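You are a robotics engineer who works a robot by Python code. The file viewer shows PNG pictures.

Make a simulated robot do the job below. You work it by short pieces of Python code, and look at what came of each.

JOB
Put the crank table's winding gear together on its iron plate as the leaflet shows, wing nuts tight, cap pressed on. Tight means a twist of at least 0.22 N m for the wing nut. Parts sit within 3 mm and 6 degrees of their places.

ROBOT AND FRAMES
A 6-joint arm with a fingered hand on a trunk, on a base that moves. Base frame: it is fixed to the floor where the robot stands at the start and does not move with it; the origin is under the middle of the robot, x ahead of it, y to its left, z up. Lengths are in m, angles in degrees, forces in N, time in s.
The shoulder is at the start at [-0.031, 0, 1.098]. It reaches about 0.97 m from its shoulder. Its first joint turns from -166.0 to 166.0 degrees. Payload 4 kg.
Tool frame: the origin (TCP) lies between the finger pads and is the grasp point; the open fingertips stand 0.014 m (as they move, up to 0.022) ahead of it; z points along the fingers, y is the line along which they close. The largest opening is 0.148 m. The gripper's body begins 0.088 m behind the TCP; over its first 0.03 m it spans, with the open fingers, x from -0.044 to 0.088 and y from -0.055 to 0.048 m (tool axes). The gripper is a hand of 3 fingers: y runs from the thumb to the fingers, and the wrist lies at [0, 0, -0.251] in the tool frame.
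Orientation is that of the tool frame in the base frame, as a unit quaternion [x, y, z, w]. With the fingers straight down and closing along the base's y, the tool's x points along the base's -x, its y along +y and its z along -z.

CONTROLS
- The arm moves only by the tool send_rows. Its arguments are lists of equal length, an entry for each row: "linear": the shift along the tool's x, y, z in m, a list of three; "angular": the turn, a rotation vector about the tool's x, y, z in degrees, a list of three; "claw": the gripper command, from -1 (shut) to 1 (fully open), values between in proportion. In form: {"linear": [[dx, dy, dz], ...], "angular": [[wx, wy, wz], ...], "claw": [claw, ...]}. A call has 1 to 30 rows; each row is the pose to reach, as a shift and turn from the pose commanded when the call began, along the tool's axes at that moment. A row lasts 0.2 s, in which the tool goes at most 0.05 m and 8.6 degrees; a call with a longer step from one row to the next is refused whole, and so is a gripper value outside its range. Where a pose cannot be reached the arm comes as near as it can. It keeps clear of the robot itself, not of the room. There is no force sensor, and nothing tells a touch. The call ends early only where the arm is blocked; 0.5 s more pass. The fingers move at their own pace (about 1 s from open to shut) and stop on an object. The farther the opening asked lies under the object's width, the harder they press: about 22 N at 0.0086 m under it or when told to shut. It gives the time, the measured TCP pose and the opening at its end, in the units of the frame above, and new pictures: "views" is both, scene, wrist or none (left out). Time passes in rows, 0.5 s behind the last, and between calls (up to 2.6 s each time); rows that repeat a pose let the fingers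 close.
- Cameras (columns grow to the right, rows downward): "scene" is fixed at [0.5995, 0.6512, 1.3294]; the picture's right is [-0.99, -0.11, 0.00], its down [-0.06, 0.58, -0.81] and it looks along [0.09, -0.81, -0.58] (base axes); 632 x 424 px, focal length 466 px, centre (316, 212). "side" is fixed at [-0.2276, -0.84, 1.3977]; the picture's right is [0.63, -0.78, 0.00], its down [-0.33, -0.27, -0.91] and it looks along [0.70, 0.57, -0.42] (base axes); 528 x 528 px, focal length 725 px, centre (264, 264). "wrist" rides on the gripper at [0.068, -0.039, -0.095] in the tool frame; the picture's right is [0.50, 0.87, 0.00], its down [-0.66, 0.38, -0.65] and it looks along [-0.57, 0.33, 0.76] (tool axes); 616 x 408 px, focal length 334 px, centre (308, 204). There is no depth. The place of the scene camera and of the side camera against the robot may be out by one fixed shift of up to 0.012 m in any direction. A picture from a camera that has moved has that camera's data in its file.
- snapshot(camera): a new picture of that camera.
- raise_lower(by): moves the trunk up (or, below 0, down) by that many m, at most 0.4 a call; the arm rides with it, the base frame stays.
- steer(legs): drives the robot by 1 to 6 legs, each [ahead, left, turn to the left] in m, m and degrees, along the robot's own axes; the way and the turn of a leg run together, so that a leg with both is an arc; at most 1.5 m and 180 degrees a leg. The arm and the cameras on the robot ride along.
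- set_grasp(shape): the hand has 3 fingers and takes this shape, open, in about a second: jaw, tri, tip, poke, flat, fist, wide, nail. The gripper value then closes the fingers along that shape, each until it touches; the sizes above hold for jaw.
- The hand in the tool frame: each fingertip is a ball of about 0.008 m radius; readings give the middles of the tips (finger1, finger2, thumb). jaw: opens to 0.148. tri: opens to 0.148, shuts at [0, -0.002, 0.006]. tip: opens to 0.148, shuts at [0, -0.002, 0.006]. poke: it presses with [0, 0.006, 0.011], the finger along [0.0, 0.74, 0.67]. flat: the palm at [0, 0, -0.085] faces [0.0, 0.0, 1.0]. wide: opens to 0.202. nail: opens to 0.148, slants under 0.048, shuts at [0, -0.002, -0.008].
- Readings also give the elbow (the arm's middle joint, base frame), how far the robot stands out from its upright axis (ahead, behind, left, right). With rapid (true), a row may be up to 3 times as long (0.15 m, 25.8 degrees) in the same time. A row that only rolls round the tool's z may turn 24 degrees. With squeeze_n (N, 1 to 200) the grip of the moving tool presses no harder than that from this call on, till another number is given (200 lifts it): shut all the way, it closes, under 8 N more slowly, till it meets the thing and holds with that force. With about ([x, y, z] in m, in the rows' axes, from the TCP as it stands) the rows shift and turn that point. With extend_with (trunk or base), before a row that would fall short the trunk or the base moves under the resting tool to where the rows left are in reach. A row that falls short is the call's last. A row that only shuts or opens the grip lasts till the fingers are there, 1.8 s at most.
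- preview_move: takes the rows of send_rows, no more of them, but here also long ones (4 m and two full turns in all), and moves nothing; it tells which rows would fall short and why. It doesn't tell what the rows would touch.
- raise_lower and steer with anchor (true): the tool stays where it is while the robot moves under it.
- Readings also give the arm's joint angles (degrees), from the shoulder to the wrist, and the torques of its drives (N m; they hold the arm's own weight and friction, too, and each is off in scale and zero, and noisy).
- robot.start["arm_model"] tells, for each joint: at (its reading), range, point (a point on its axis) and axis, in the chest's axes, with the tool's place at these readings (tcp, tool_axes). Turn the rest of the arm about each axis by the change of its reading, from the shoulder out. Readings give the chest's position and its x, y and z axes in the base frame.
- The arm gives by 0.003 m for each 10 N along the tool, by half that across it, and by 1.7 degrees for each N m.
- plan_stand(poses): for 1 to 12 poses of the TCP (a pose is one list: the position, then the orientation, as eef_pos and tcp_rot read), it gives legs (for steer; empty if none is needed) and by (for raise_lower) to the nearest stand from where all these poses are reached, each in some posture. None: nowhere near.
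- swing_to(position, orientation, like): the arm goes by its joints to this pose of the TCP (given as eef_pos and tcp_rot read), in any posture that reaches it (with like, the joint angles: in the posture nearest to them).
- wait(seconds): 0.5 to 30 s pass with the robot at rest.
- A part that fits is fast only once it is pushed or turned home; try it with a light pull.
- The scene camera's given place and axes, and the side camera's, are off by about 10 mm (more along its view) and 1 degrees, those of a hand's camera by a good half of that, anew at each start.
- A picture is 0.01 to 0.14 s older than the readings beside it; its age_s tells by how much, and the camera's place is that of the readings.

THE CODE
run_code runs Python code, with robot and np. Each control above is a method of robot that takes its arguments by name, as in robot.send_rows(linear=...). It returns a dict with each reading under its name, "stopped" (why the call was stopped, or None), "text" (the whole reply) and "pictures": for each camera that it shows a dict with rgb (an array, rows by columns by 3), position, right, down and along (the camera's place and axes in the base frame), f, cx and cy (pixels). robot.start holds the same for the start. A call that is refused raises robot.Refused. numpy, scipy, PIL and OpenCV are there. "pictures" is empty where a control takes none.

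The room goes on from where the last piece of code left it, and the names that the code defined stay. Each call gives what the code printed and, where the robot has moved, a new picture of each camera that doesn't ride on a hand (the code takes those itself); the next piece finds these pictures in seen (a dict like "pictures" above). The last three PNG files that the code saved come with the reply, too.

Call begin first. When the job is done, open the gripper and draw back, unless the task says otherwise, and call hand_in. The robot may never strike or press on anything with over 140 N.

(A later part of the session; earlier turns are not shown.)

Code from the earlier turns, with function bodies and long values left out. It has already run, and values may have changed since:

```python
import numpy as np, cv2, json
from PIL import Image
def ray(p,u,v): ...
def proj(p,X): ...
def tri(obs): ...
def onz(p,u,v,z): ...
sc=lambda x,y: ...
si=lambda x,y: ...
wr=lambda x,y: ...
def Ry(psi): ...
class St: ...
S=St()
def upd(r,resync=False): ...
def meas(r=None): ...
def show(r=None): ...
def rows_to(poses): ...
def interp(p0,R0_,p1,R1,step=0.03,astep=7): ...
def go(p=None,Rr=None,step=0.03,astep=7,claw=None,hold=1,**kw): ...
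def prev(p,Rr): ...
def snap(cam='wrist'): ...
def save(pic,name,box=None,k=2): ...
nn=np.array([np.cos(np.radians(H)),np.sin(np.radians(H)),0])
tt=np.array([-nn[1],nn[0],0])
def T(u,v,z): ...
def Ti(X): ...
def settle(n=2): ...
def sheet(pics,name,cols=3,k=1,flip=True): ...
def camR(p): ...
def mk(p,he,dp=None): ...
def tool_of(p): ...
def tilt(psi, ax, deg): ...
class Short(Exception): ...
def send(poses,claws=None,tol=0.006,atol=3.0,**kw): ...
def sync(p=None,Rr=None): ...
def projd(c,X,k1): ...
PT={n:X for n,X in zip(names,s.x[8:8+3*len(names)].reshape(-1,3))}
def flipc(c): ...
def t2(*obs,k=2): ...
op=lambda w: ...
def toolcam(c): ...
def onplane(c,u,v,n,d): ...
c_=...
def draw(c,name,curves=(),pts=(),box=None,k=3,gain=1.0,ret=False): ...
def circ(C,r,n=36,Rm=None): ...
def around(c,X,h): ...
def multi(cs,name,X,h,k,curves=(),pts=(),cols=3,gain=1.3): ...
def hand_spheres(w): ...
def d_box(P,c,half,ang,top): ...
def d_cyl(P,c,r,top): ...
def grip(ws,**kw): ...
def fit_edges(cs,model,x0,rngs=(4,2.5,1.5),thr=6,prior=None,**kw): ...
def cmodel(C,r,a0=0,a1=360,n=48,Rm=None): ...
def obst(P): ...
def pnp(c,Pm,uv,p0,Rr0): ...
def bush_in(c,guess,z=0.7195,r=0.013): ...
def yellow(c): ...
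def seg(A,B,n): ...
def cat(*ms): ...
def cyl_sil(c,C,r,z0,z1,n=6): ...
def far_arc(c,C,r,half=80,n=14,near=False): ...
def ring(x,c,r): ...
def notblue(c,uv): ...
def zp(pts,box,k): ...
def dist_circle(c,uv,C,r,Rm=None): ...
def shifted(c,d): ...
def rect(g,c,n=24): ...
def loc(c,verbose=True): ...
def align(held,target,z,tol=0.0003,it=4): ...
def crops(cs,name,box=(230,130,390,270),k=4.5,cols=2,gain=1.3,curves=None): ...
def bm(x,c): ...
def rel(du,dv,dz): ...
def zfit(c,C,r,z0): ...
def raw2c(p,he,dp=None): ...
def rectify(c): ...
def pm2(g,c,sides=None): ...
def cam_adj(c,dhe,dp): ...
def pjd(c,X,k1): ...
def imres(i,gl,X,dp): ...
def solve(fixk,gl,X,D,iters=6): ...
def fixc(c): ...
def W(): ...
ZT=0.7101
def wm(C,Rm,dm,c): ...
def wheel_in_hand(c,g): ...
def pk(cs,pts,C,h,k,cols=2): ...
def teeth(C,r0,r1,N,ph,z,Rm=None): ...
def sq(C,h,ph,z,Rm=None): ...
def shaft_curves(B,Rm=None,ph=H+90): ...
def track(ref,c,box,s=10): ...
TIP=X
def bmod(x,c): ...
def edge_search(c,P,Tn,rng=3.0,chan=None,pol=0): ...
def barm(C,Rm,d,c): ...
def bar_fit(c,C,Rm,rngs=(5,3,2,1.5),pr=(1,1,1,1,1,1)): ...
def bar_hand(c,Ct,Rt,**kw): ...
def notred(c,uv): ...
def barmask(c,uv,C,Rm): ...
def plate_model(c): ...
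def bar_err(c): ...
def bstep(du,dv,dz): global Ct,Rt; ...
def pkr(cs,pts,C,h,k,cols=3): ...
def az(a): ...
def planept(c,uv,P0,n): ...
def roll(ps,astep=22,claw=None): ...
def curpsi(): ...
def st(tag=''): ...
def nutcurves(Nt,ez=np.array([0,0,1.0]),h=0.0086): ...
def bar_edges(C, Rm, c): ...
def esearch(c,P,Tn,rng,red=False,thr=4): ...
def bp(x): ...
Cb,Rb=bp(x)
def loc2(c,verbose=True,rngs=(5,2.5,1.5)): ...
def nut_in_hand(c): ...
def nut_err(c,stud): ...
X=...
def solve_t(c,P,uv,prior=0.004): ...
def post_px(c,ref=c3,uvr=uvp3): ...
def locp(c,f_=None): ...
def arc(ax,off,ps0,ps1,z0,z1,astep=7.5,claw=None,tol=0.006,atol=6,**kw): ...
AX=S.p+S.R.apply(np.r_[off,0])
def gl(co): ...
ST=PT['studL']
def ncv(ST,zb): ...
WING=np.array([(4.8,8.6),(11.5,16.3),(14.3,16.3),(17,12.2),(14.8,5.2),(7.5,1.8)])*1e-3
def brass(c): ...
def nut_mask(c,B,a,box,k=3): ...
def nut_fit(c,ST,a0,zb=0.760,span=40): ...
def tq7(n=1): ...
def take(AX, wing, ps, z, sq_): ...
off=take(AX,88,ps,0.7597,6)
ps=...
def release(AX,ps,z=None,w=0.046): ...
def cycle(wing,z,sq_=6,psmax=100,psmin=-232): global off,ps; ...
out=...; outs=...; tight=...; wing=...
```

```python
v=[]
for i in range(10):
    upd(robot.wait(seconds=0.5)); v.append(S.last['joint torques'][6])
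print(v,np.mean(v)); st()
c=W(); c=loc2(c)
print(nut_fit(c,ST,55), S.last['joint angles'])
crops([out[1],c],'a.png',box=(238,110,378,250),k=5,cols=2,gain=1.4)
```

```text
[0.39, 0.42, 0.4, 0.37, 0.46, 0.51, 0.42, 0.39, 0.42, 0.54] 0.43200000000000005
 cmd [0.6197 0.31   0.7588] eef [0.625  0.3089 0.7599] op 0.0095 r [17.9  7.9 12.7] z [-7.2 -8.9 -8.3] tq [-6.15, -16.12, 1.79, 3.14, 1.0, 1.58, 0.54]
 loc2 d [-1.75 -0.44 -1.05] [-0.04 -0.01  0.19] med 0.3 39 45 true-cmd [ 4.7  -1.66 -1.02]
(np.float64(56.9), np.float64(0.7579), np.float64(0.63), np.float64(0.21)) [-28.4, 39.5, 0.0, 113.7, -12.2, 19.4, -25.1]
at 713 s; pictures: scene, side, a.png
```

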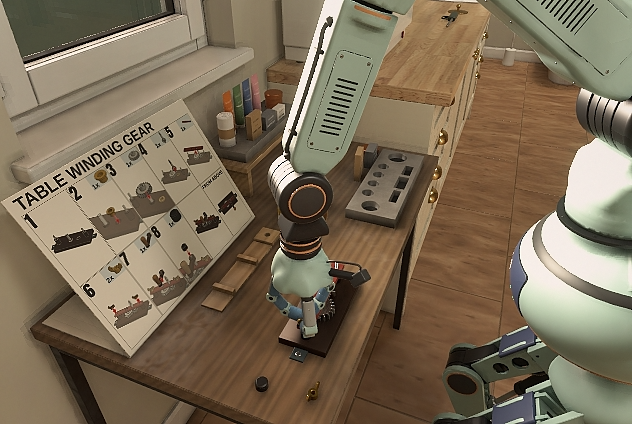

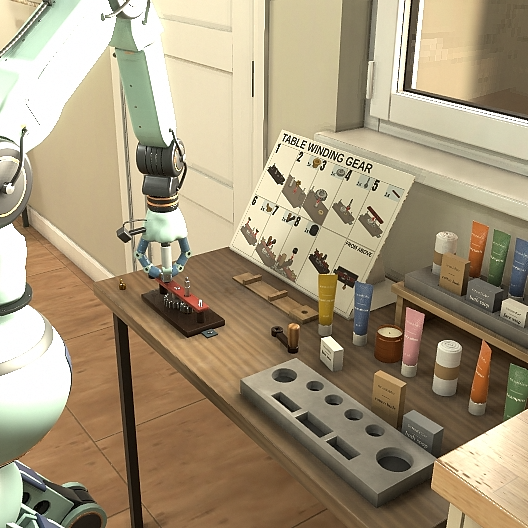

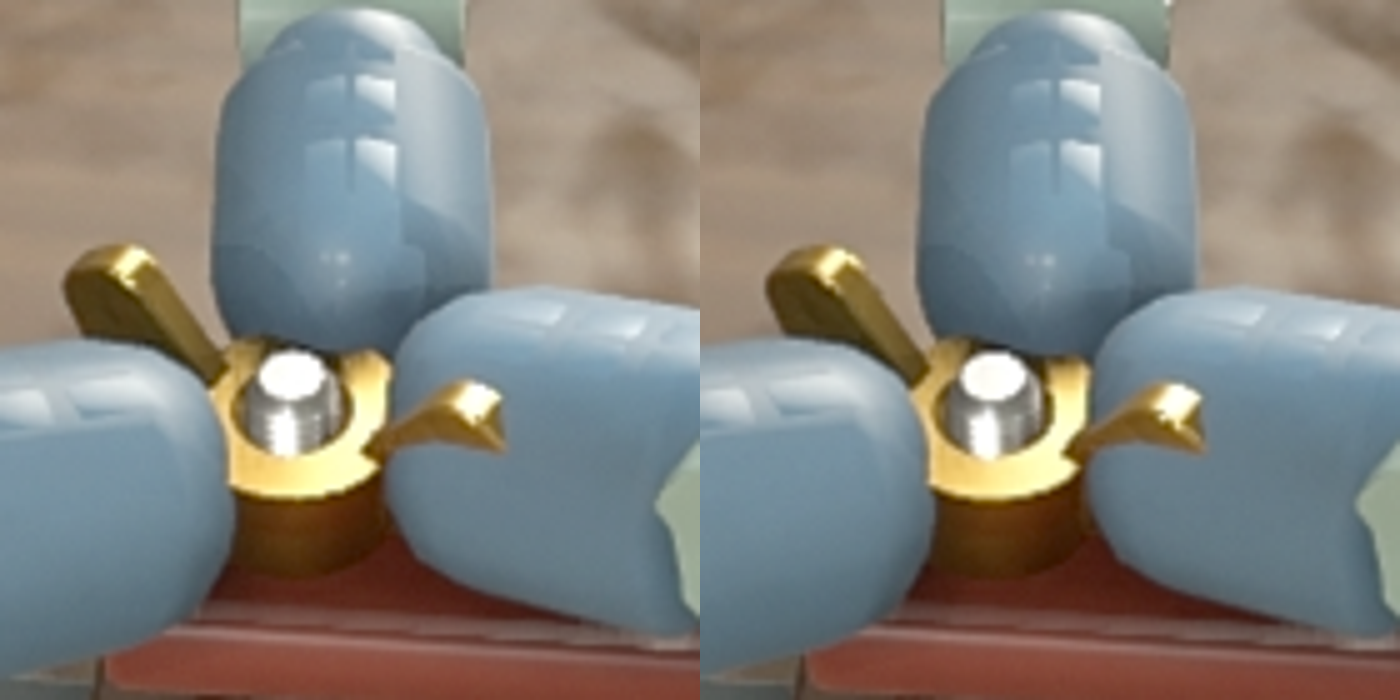

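```python
arc(AX,off,ps,ps+18,S.p[2],S.p[2]+0.0005,tol=0.012); ps+=18; st()
release(AX,ps,z=0.7635)
c0_=loc2(W()); f_=nut_fit(c0_,ST,57); print(f_)
wing=f_[0]
OFF2=np.array([0.0080,-0.0046])
ps=wing+55-90-45.5
roll(ps)
go(np.r_[(AX-Ry(ps).apply(np.r_[OFF2,0]))[:2],0.762],ps,step=0.005)
grip([0.035,0.028,0.022,0.022],squeeze_n=40); st()
def tqs(n=5):
    v=[S.last['joint torques']]
    for i in range(n-1):
        upd(robot.wait(seconds=0.5)); v.append(S.last['joint torques'])
    return np.round(np.mean(v,0),2)
arc(AX,OFF2,ps,ps-5,S.p[2],S.p[2]); ps-=5
tq0=tqs(10); print(ps,tq0)
c=loc2(W())
crops([c0_,c],'a.png',box=(228,110,388,260),k=4.5,cols=2,gain=1.4)
```

```text
cmd [0.6203 0.3105 0.7593] eef [0.6217 0.3104 0.759 ] op 0.0086 r [16.6  9.4 11.3] z [-7.4 -8.2 -9.2] tq [-2.68, -16.82, 1.36, 1.67, 0.13, 1.14, 0.23]
 loc2 d [ 0.16 -0.83 -0.5 ] [-0.   -0.5   0.04] med 0.44 37 63 true-cmd [-1.68  0.3  -0.59]
(np.float64(65.5), np.float64(0.7581), np.float64(-0.35), np.float64(0.47))
 cmd [0.6262 0.3168 0.762 ] eef [0.6253 0.317  0.761 ] op 0.0227 r [19.1 19.5 18.6] z [-9.9 -9.4 -8. ] tq [-1.98, -18.0, 2.2, -1.76, -0.09, -0.13, 0.23]
-20.0 [ -1.43 -18.29   1.67  -2.06  -0.1   -0.12   0.17]
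 loc2 d [ 0.85 -0.09 -2.41] [-0.01 -0.02  0.37] med 0.25 29 52 true-cmd [-0.57 -1.05 -1.67]
at 725 s; pictures: scene, side, a.png
```

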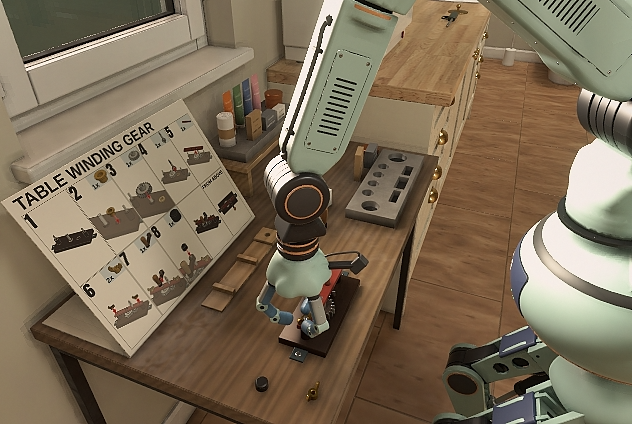

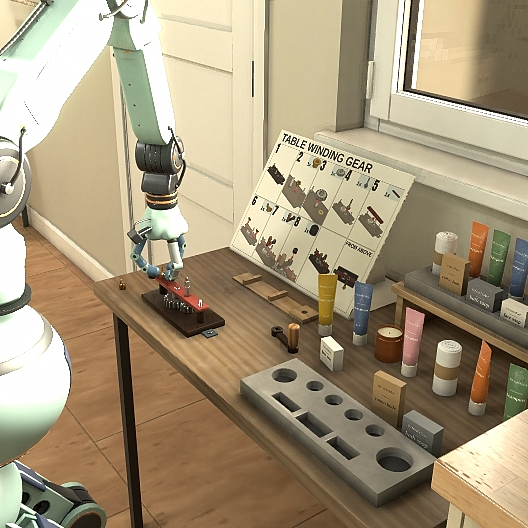

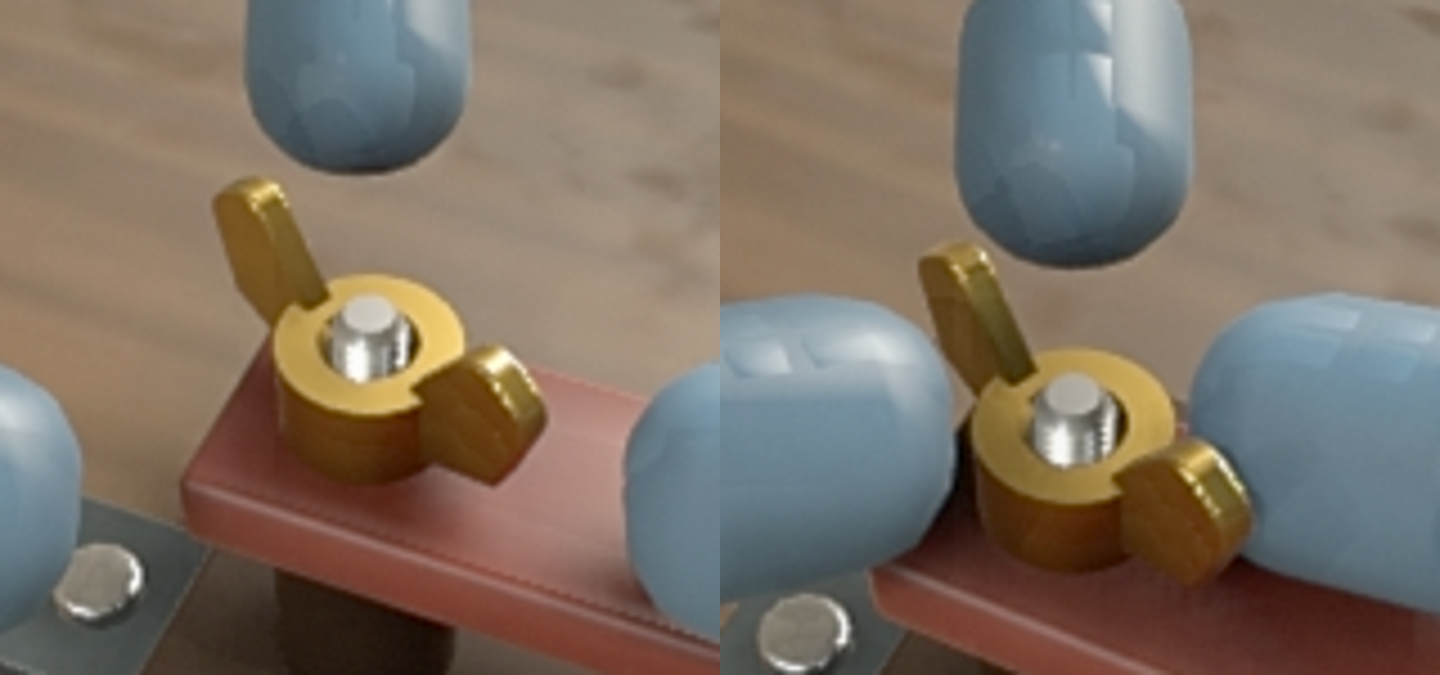

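```python
cs=[]
for d in (10,8,6,5,5,5):
    arc(AX,OFF2,ps,ps-d,S.p[2],S.p[2],astep=2.5,tol=0.012); ps-=d
    t_=tqs(6)-tq0; c=loc2(W(),verbose=False); cs.append(c)
    print(ps,np.round(t_,2),nut_fit(c,ST,60,span=25),S.last['opening'],np.round((Ti(c['tp'])-Ti(S.p))*1e3,1))
    if t_[6]>0.33: break
crops(cs,'a.png',box=(238,130,378,260),k=3.5,cols=3,gain=1.4)
```

```text
-30.0 [-0.26  0.07 -0.07 -0.11  0.    0.04 -0.04] (np.float64(61.2), np.float64(0.7574), np.float64(1.12), np.float64(0.35)) 0.0217 [-0.  -1.3 -2.1]
-38.0 [-0.24  0.35  0.07  0.31  0.09  0.08  0.02] (np.float64(59.5), np.float64(0.7576), np.float64(-0.49), np.float64(0.24)) 0.0217 [ 0.3 -0.2 -2. ]
-44.0 [-0.81  0.33 -0.13  0.19  0.24 -0.01  0.09] (np.float64(55.9), np.float64(0.7581), np.float64(-0.25), np.float64(0.19)) 0.0225 [ 0.8 -0.7 -1.8]
-49.0 [-1.74  0.41 -0.08  0.41  0.62 -0.07  0.28] (np.float64(49.4), np.float64(0.7591), np.float64(0.06), np.float64(0.2)) 0.0224 [-0.2 -1.  -0.2]
-54.0 [-1.2   0.73  0.05  0.72  0.58  0.11  0.27] (np.float64(44.4), np.float64(0.7594), np.float64(0.15), np.float64(0.17)) 0.0222 [-0.2 -0.9 -0.2]
-59.0 [-0.87 -0.03  0.17 -0.03  0.43 -0.1   0.27] (np.float64(39.7), np.float64(0.7601), np.float64(0.06), np.float64(0.11)) 0.0218 [ 0.4 -1.1 -0.9]
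at 746 s; pictures: scene, side, a.png
```

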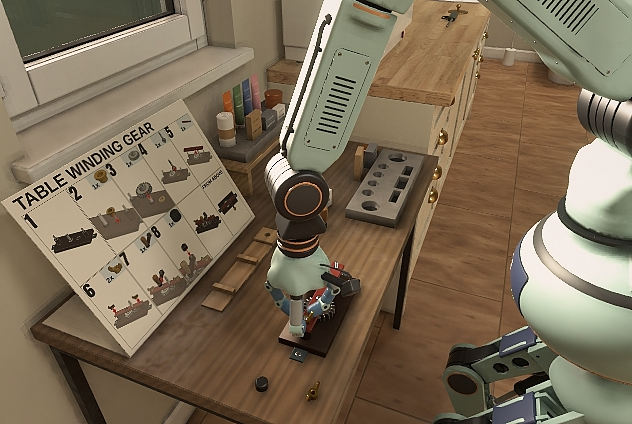

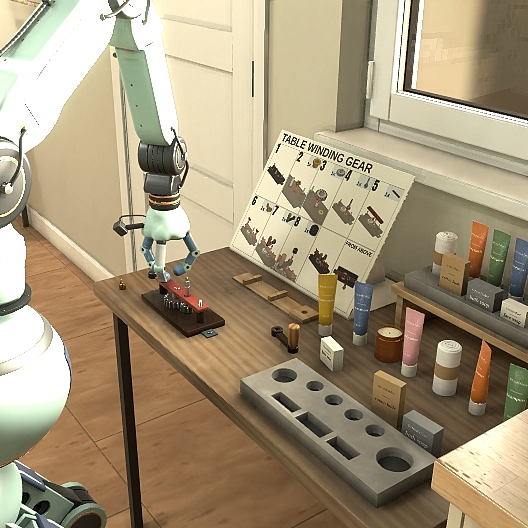

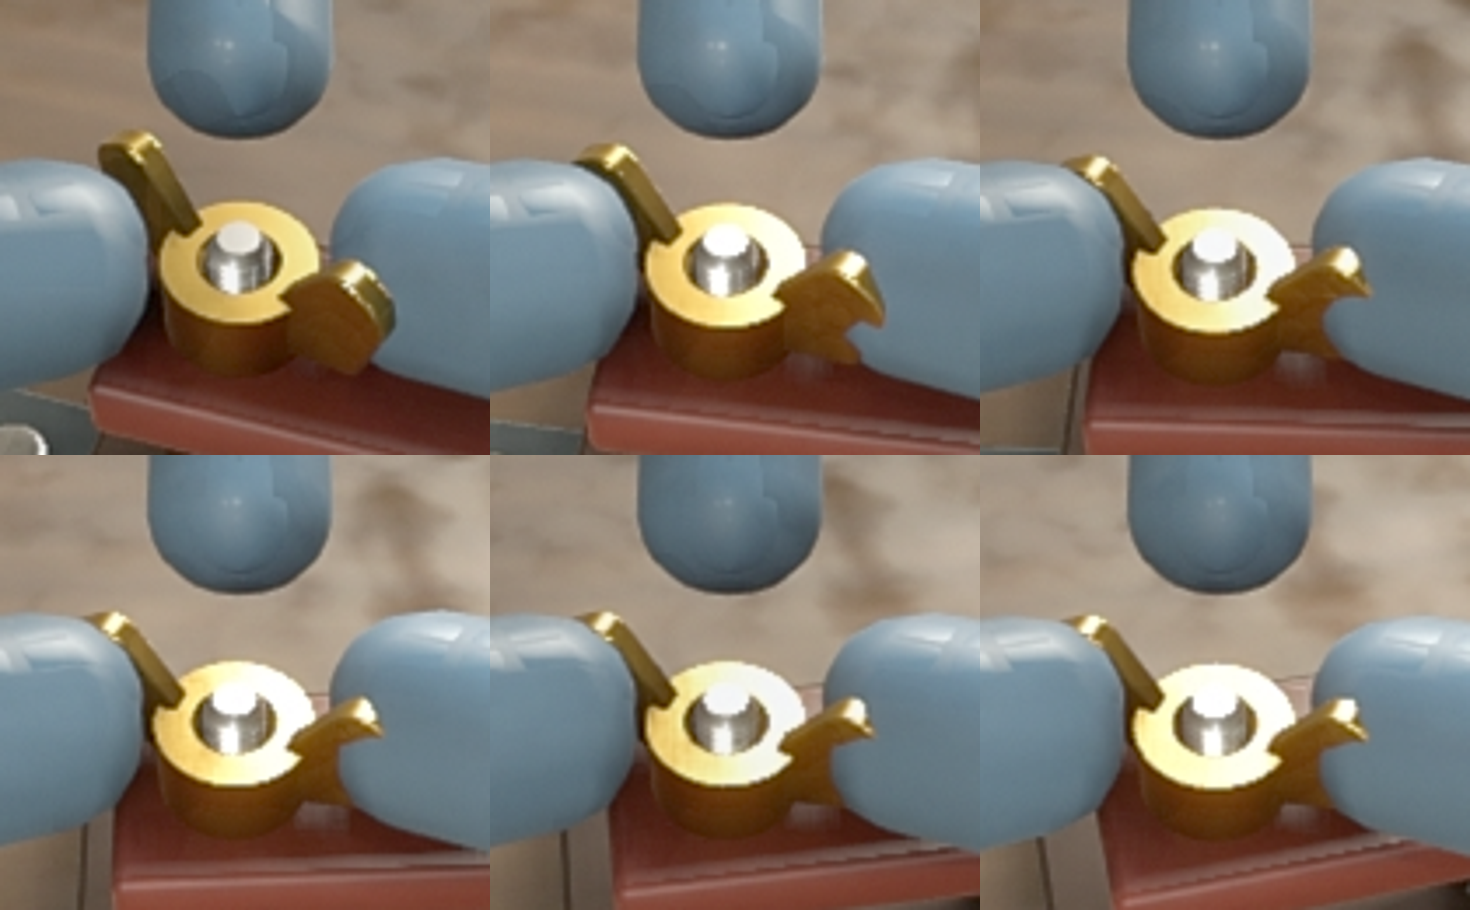

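```python
cs=[]
for d in (8,8,8,8,8,8):
    arc(AX,OFF2,ps,ps-d,S.p[2],S.p[2],astep=2.5,tol=0.012); ps-=d
    t_=tqs(8)-tq0; c=loc2(W(),verbose=False); cs.append(c)
    print(ps,np.round(t_,2),nut_fit(c,ST,ps+100,span=20),S.last['opening'],np.round((Ti(c['tp'])-Ti(S.p))*1e3,1))
    if t_[6]>0.36: break
crops(cs,'a.png',box=(238,130,378,260),k=3.5,cols=3,gain=1.4)
```

```text
-67.0 [-1.29 -0.54  0.14 -0.19  0.56 -0.14  0.31] (np.float64(30.0), np.float64(0.7595), np.float64(-0.18), np.float64(0.09)) 0.0223 [ 0.4 -0.8 -1.7]
-75.0 [-0.45 -0.62  0.11 -0.71  0.46 -0.32  0.33] (np.float64(24.6), np.float64(0.7597), np.float64(-0.37), np.float64(0.1)) 0.0213 [-0.1 -0.7 -0.6]
-83.0 [-0.27 -0.24  0.14 -0.52  0.41 -0.22  0.38] (np.float64(18.2), np.float64(0.7599), np.float64(-0.52), np.float64(0.16)) 0.0223 [-1.3  0.   1. ]
at 760 s; pictures: scene, side, a.png
```

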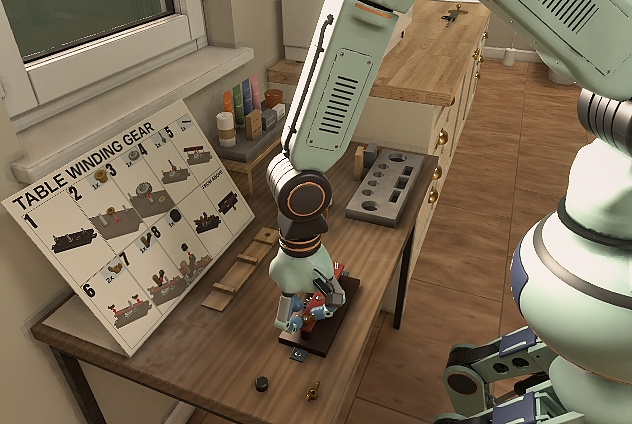

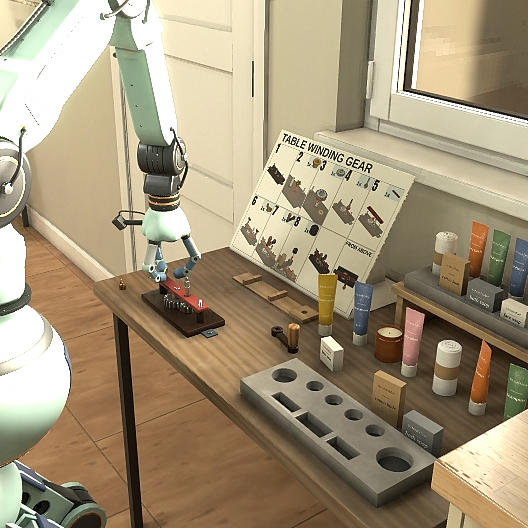

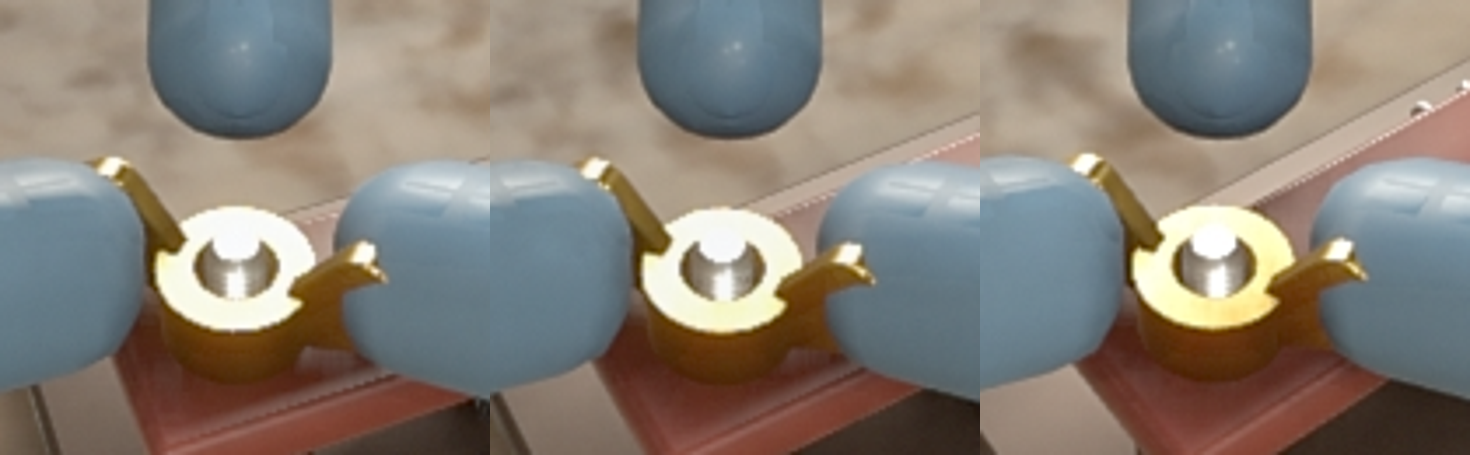

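```python
arc(AX,OFF2,ps,ps+25,S.p[2],S.p[2],astep=5,tol=0.012); ps+=25
print(tqs(6)-tq0)
grip([0.03,0.046,0.046],squeeze_n=6)
go(np.r_[AX[:2],0.768],ps)
cL=loc2(W()); print(nut_fit(cL,ST,20))
go(np.r_[AX[:2],0.81],ps)
go(T(0.567,0.405,0.81),ps)
go(T(0.567,0.405,0.76),ps)
cn=[]
for ps in (-45.5,-135.5,-45.5+90):
    roll(ps); cn.append(W())
N2=T(0.565,0.405,0.7186)
multi(cn,'a.png',N2,50,5,cols=3)
sheet([cL]+cn,'b.png',cols=2,k=1.1,flip=False)
```

```text
[ 0.29  0.28  0.06  0.46 -0.01  0.07 -0.01]
 loc2 d [-1.   -1.1  -0.91] [-0.02  0.    0.02] med 0.19 28 55 true-cmd [-1.06 -1.56 -1.05]
(np.float64(30.5), np.float64(0.7576), np.float64(-0.09), np.float64(0.14))
at 774 s; pictures: scene, side, a.png, b.png
```

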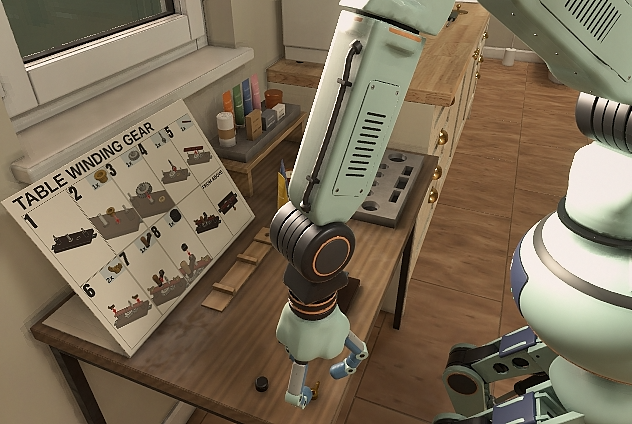

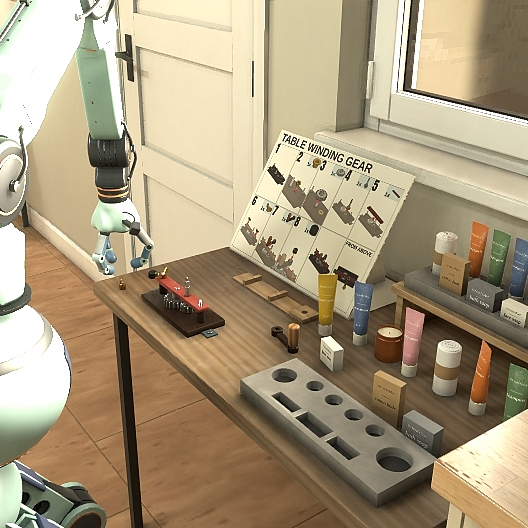

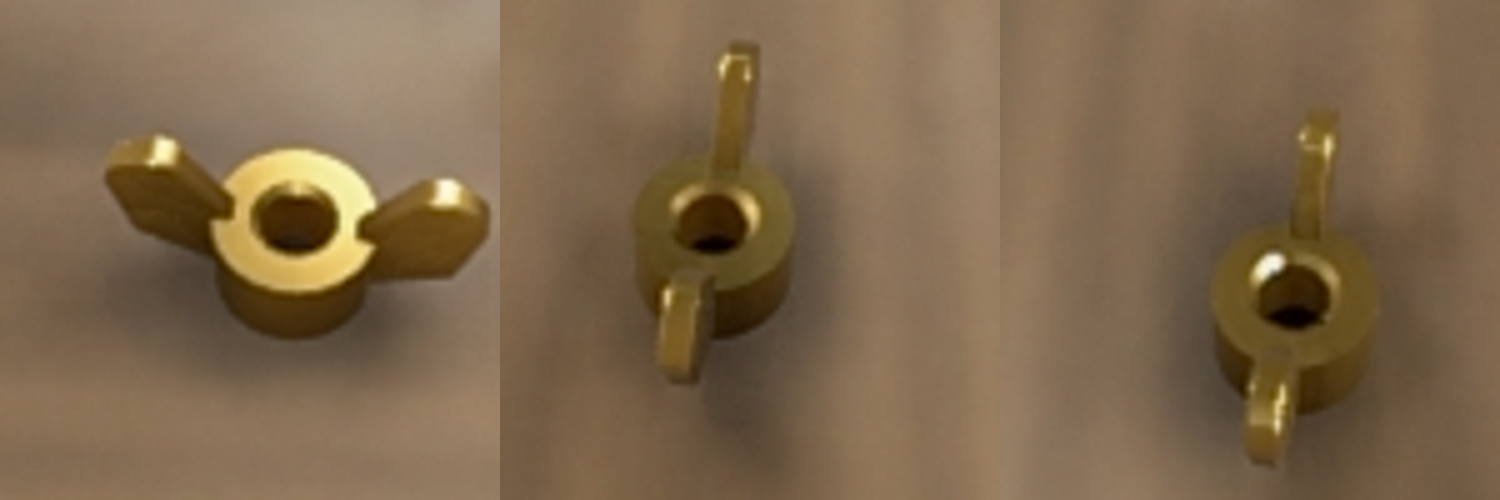

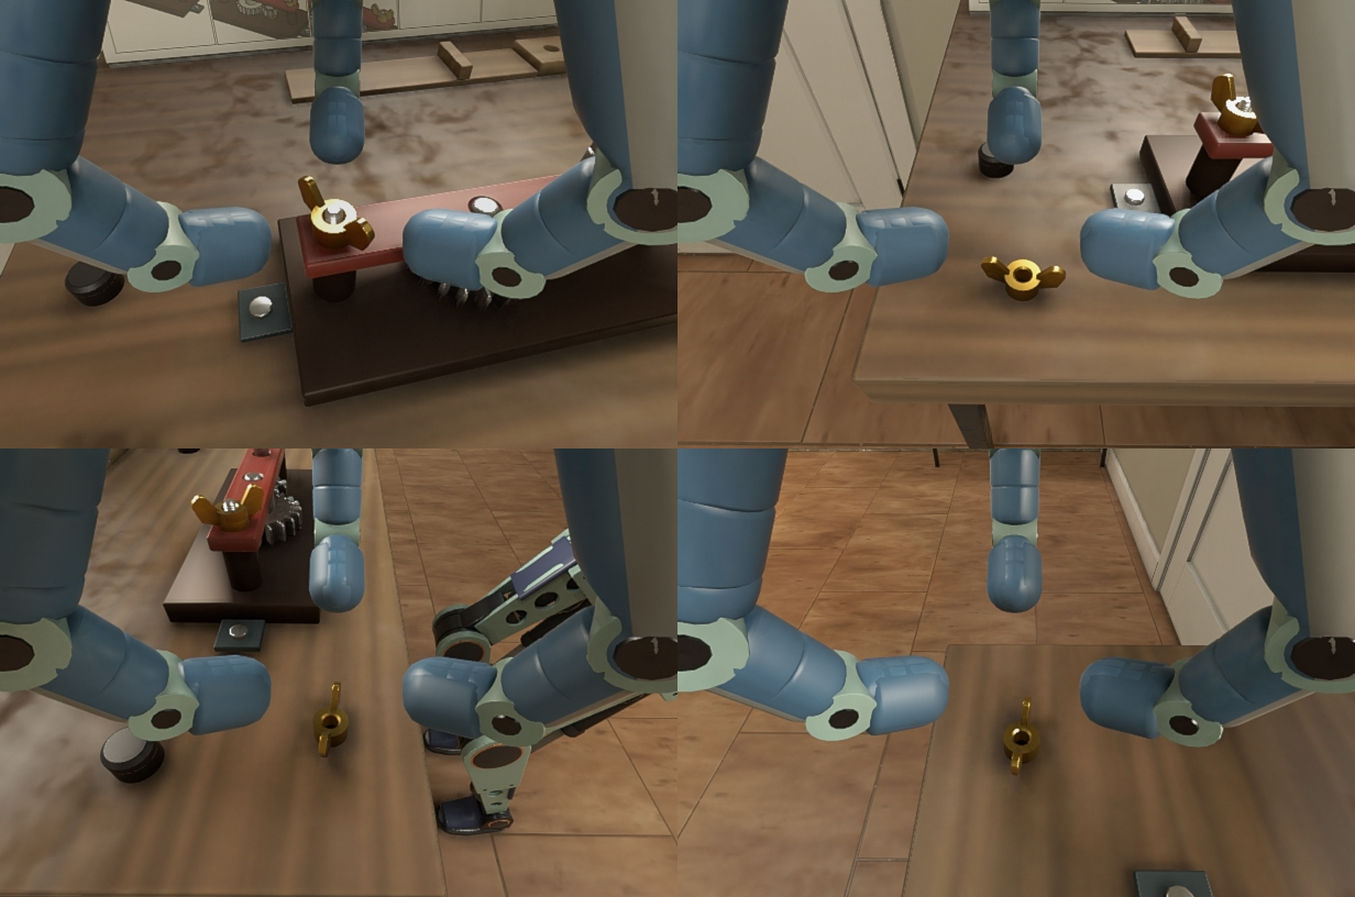

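```python
def wingcv(B,a):
    out=[]
    for s in (0,180):
        d=az(a+s); n=az(a+s+90)
        for t in (-0.0015,0.0015):
            Q=B+WING[:,:1]*d+WING[:,1:]*[0,0,1]+n*t
            out.append(np.vstack([np.linspace(Q[i],Q[i+1],6) for i in range(5)]))
    return [np.vstack(out),circ(B+[0,0,0.0086],0.0076),circ(B,0.0076)]
BL_=np.r_[ST[:2],0.7577]
ims_=[draw(cs[-1],None,wingcv(BL_,18),box=around(cs[-1],BL_+[0,0,0.01],55),k=4.5,gain=1.2,ret=True),draw(cL,None,wingcv(BL_,30.5),box=around(cL,BL_+[0,0,0.01],55),k=4.5,gain=1.2,ret=True)]
c_=loc2(cn[1]); print(nut_fit(c_,ST,25))
ims_.append(draw(c_,None,wingcv(BL_,30.5),box=around(c_,BL_+[0,0,0.01],55),k=4.5,gain=1.2,ret=True))
from PIL import Image
Image.fromarray(np.hstack([np.asarray(i) for i in ims_])).save('a.png')
X=pk(cn,[(294,217),(715,216),(1294,290)],N2,50,5,cols=3); N2=X[0]; print(Ti(N2),X[1])
for c in cn: print(nut_fit(c,N2,80,zb=ZT))
```

```text
loc2 d [-0.74  1.53 -0.13] [-0.22  0.01  0.01] med 0.19 47 67 true-cmd [-1.61  0.69 -1.42]
Traceback (most recent call last):
  File "code137", line 11, in <module>
    c_=loc2(cn[1]); print(nut_fit(c_,ST,25))
                          ~~~~~~~^^^^^^^^^^
  File "code128", line 15, in nut_fit
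    m=cv2.resize(brass(c)[box[1]:box[3],box[0]:box[2]],None,fx=k,fy=k,interpolation=cv2.INTER_LINEAR)
cv2.error: OpenCV(4.12.0) /io/opencv/modules/imgproc/src/resize.cpp:4208: error: (-215:Assertion failed) !ssize.empty() in function 'resize'
at 774 s; pictures: none, as the robot has not moved
```

```python
ims_.append(draw(c_,None,wingcv(BL_,30.5),box=around(c_,BL_+[0,0,0.01],55),k=4.5,gain=1.2,ret=True))
from PIL import Image
ims_=[np.asarray(i) for i in ims_]; hh=min(i.shape[0] for i in ims_)
Image.fromarray(np.hstack([i[:hh] for i in ims_])).save('a.png')
X=pk(cn,[(294,217),(715,216),(1294,290)],N2,50,5,cols=3); N2=X[0]; print(Ti(N2),X[1])
for c in cn: print(nut_fit(c,N2,80,zb=ZT))
```

```text
[0.5688 0.401  0.719 ] [array([0.4, 0.3]), array([-0.1,  0.1]), array([ 0.2, -0.4])]
(np.float64(77.5), np.float64(0.7115), np.float64(0.14), np.float64(0.45))
(np.float64(79.4), np.float64(0.7106), np.float64(-0.46), np.float64(0.65))
(np.float64(80.7), np.float64(0.7106), np.float64(0.07), np.float64(0.68))
at 774 s; pictures: a.png
```

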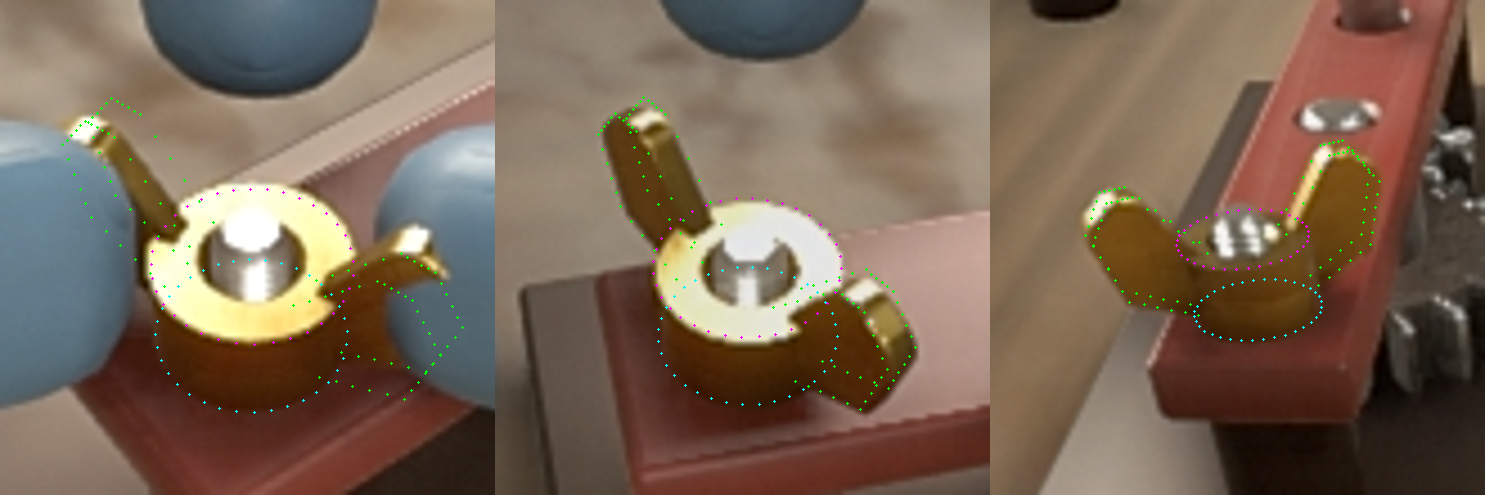

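```python
SR=PT['studR']; NOFF=np.array([-0.0022,0.0014,0])
go(np.r_[S.p[:2],0.82],ps)
roll(-135.5); ps=-135.5
grip([0.018,0.018])
tgR=SR-Ry(ps).apply(NOFF)
go(T(0.57,0.17,0.82),ps)
go(np.r_[tgR[:2],0.82],ps)
cd=[]
for z in (0.787,0.7745):
    go(np.r_[tgR[:2],z],ps,step=0.01); c=loc2(W()); cd.append(c); print(Ti(c['tp']), c['tR'].inv().apply(SR-c['tp'])*1e3)
crops(cd,'a.png',box=(188,100,428,408),k=3,cols=2,curves=lambda c:[bar_edges(Cb,Rb,c)[0],plate_model(c)[0],circ(SR,0.002),circ(TIP,0.0018)])
multi(cd,'b.png',SR-[0,0,0.005],40,9,curves=[circ(SR,0.0021),circ(SR-[0,0,0.001],0.003),circ(SR-[0,0,0.0128],0.003)],cols=2)
```

```text
loc2 d [0.88 1.39 0.23] [0.   0.55 0.01] med 0.22 22 57 true-cmd [1.33 0.99 0.55]
[0.6199 0.1718 0.7875] [-3.6026  0.913  18.0617]
 loc2 d [0.17 0.35 0.12] [0.   0.38 0.02] med 0.19 16 53 true-cmd [0.97 0.96 0.47]
[0.6196 0.1718 0.775 ] [-3.4874  1.071   5.4875]
at 784 s; pictures: scene, side, a.png, b.png
```

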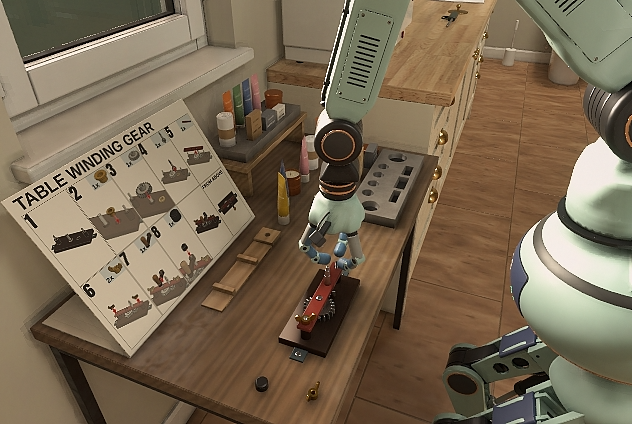

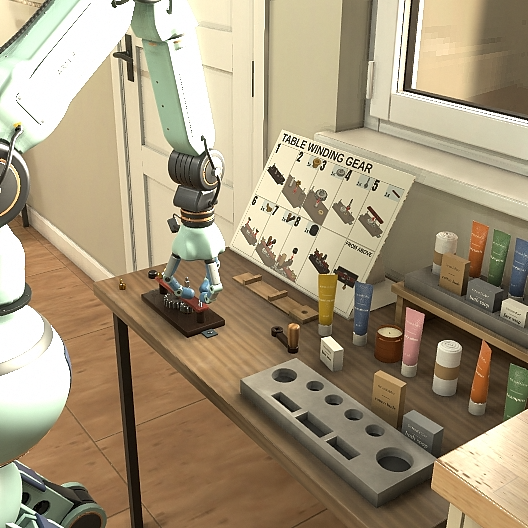

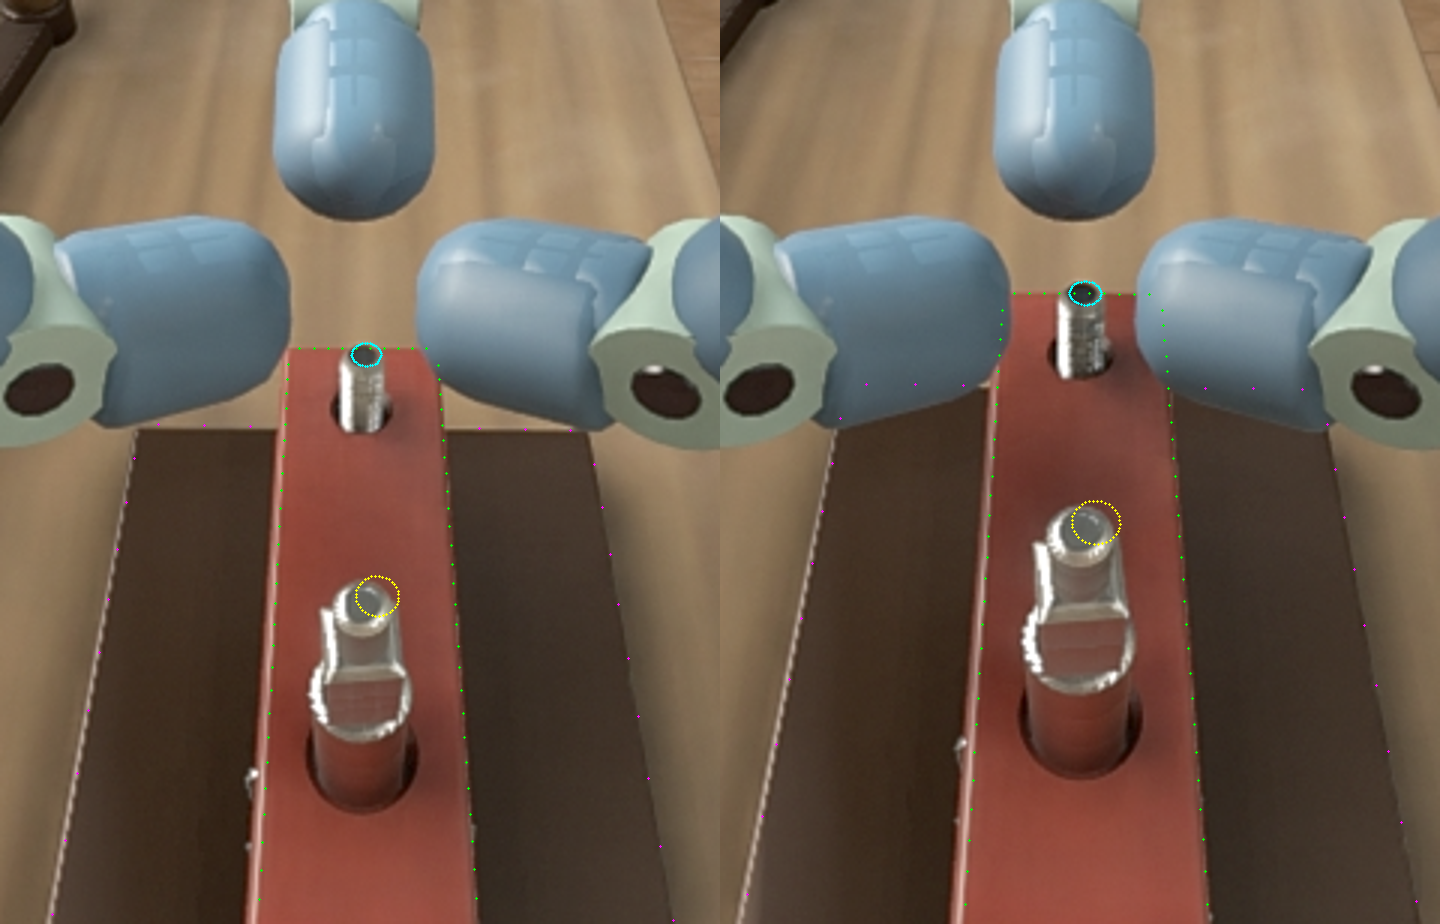

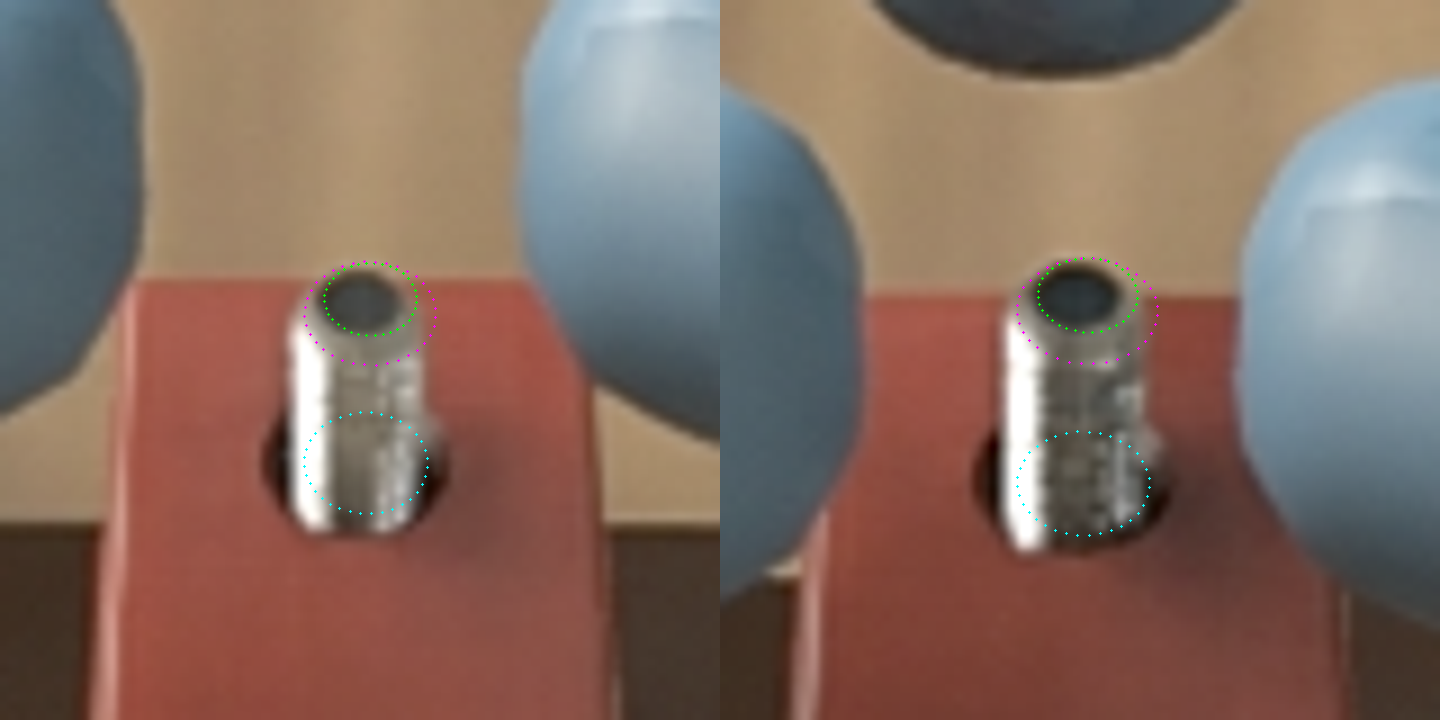

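```python
uv=zp([(1077-720,296)],around(cd[1],SR-[0,0,0.005],40),9)[0]; SRm=onz(cd[1],uv[0],uv[1],0.7695); print(Ti(SRm))
uv=zp([(361,300)],around(cd[0],SR-[0,0,0.005],40),9)[0]; print(Ti(onz(cd[0],uv[0],uv[1],0.7695)))
MK=np.array([SRm+tt*0.003-[0,0,0.0125],TIP,np.r_[(TIP+tt*0.005)[:2],0.757],np.r_[(TIP+tt*0.004)[:2],0.779]])
def locm(c,ref,MK,hs=(9,11,20,18)):
    uvs=[];Q=[]
    for X,h in zip(MK,hs):
        g=proj(ref,X[None])[0]; gi=np.round(g).astype(int)
        d,q=track(ref,c,(gi[0]-h,gi[1]-min(h,8) ,gi[0]+h,gi[1]+min(h,10)),s=12); uvs.append(g+d); Q.append(q)
    k=np.array(Q)>0.75
    c_=dict(ref); cc,rs=solve_t(ref,MK[k],np.array(uvs)[k],prior=0.004)
    cc=dict(cc); cc['rgb']=c['rgb']
    print('   locm q',Q,'res',np.round(rs[:-3],1),'tp',np.round(Ti(cc['tp']),4),'read',np.round(Ti(c['tp']),4))
    return cc
go(np.r_[S.p[:2],0.82],ps)
go(T(0.57,0.17,0.82),ps)
go(T(0.569,0.40,0.82),ps,claw=op(0.032))
ps=-56; roll(ps)
P=N2-az(-10.5)*0.002
go(np.r_[P[:2],0.735],ps,step=0.02)
c=W(); e=c['tp']-S.p; f_=nut_fit(c,N2,80,zb=ZT); print(f_,np.round(e*1e3,1))
go(np.r_[P[:2],0.716]-np.r_[e[:2],0],ps,step=0.006)
c0_=W(); print(Ti(c0_['tp']),nut_fit(c0_,N2,80,zb=ZT)); st()
crops([c,c0_],'a.png',box=(228,110,388,260),k=4.5,cols=2,gain=1.4,curves=lambda c:wingcv(np.r_[N2[:2],ZT],79.5))
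```

```text
[0.6191 0.1683 0.7695]
[0.6191 0.1683 0.7695]
(np.float64(79.5), np.float64(0.7101), np.float64(0.2), np.float64(0.21)) [-1.2 -0.2  0.1]
[0.567  0.4005 0.7155] (np.float64(78.8), np.float64(0.7111), np.float64(-0.18), np.float64(0.3))
 cmd [0.5679 0.402  0.716 ] eef [0.5671 0.4015 0.7161] op 0.0308 r [23.4 24.2 23.8] z [-8.2 -8.3 -7.9] tq [-1.68, -18.74, 1.58, -1.46, -0.22, -0.2, 0.18]
at 792 s; pictures: scene, side, a.png
```

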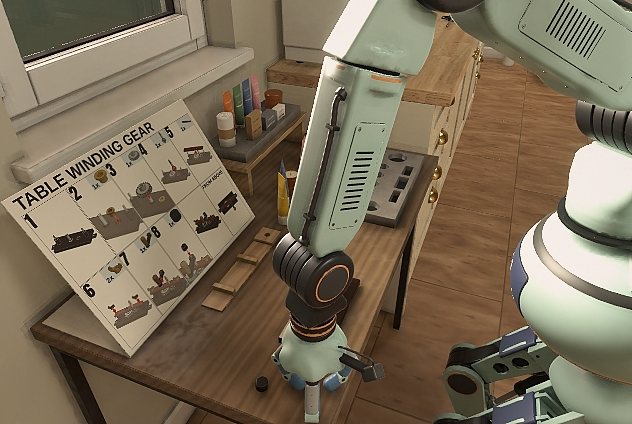

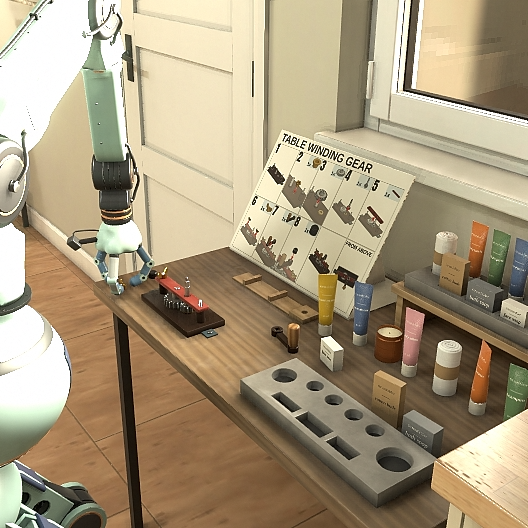

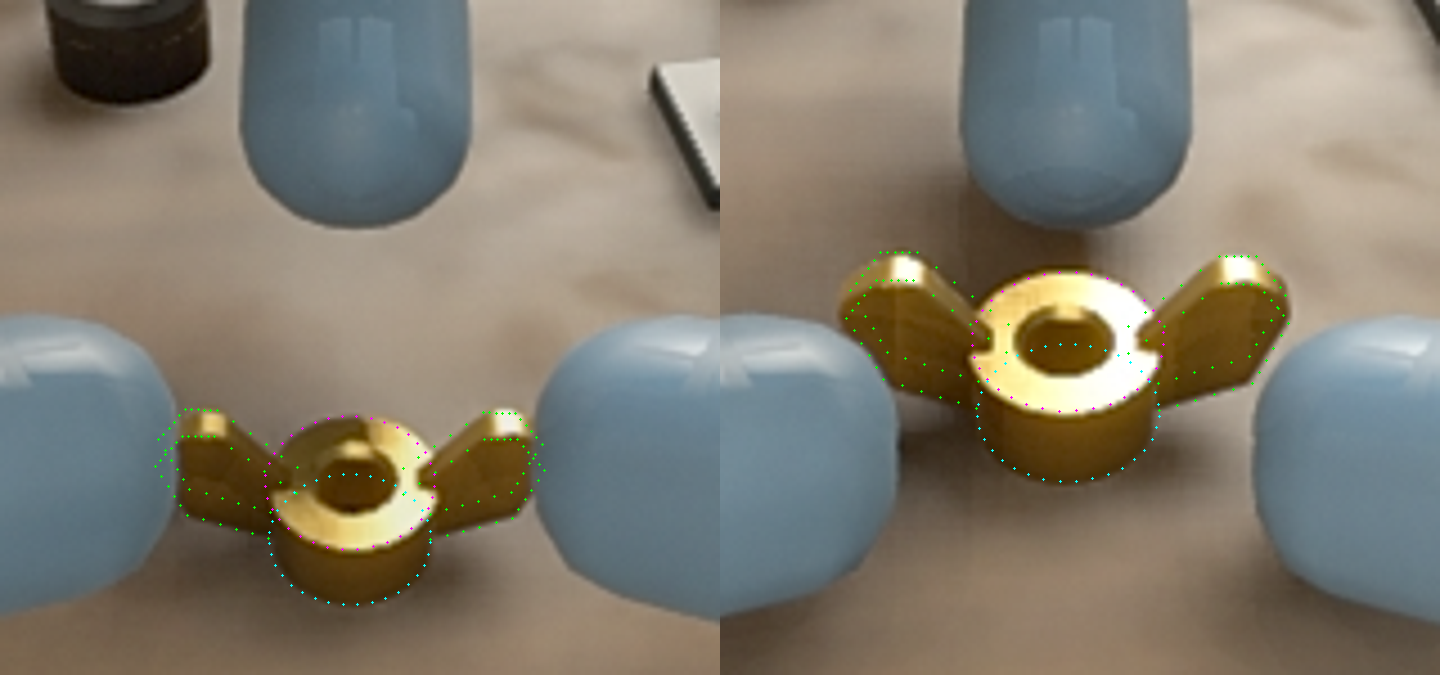

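```python
go(np.r_[S.p[:2],0.7095]+tt*0.0005,ps,step=0.003); st()
grip([0.0,0.0],squeeze_n=3); upd(robot.wait(seconds=0.7)); st()
c1=W(); print(Ti(c1['tp']))
t0=S.last['time_s']
if not (0.009<S.last['opening']<0.0145): raise Exception('grip odd')
p=S.p.copy(); Rg=S.R
tg=np.r_[tgR[:2],0.787]-nn*0.0006-tt*0.001
poses=[(p+[0,0,z],Rg) for z in (0.004,0.012,0.025,0.045,0.07,0.095)]
A_=Ti(p); B_=np.array([0.575,0.175,0.818])
for i,s in enumerate((0.04,0.12,0.23,0.36,0.5,0.64,0.77,0.88,0.96,1.0)):
    q=A_+(B_-A_)*s; poses.append((T(q[0],q[1],0.818),Ry(-56-79.5*(i+1)/10)))
ps=-135.5
poses+=[(T(0.595,0.172,0.812),Ry(ps)),(np.r_[tg[:2],0.803],Ry(ps)),(np.r_[tg[:2],0.793],Ry(ps)),(tg,Ry(ps)),(tg,Ry(ps))]
send(poses,[S.claw]*len(poses))
c2=W(); c2m=locm(c2,cd[0],MK); st(); print(S.last['time_s']-t0, nut_in_hand(c1), nut_in_hand(c2))
ims_=[draw(toolcam(c),None,nutcurves(nut_in_hand(c)[0]),box=(258,130,358,250),k=7,gain=1.4,ret=True) for c in (c1,c2)]
Image.fromarray(np.hstack([np.asarray(i) for i in ims_])).save('a.png')
```

```text
cmd [0.5679 0.4025 0.7095] eef [0.5656 0.4003 0.7086] op 0.031 r [23.4 24.2 23.8] z [-8.2 -8.3 -7.9] tq [-2.73, -18.66, 1.83, -0.75, -0.08, 0.12, 0.22]
 cmd [0.5679 0.4025 0.7095] eef [0.5657 0.4003 0.7084] op 0.0123 r [12.1 14.9 13. ] z [-9.3 -8.9 -9. ] tq [-2.05, -18.23, 1.95, -1.29, -0.11, 0.04, 0.16]
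[0.567  0.4018 0.7093]
   locm q [0.98, 0.97, 0.97, 0.96] res [-0.4 -0.5  0.2  0.6  0.  -0.6 -0.   0.1] tp [0.6185 0.1698 0.7874] read [0.6186 0.1691 0.787 ]
 cmd [0.618  0.1698 0.787 ] eef [0.618  0.169  0.7869] op 0.0113 r [12.1 14.2 12.6] z [-9.3 -8.3 -8.5] tq [-0.74, -16.36, 1.53, -1.77, -0.27, -0.19, 0.26]
4.5 (array([-0.0015,  0.0044, -0.0086]), array([-7.4, -2.2]), 0.39) (array([-0.0017,  0.0017, -0.0086]), array([-0.6,  0.2]), 0.58)
at 799 s; pictures: scene, side, a.png
```

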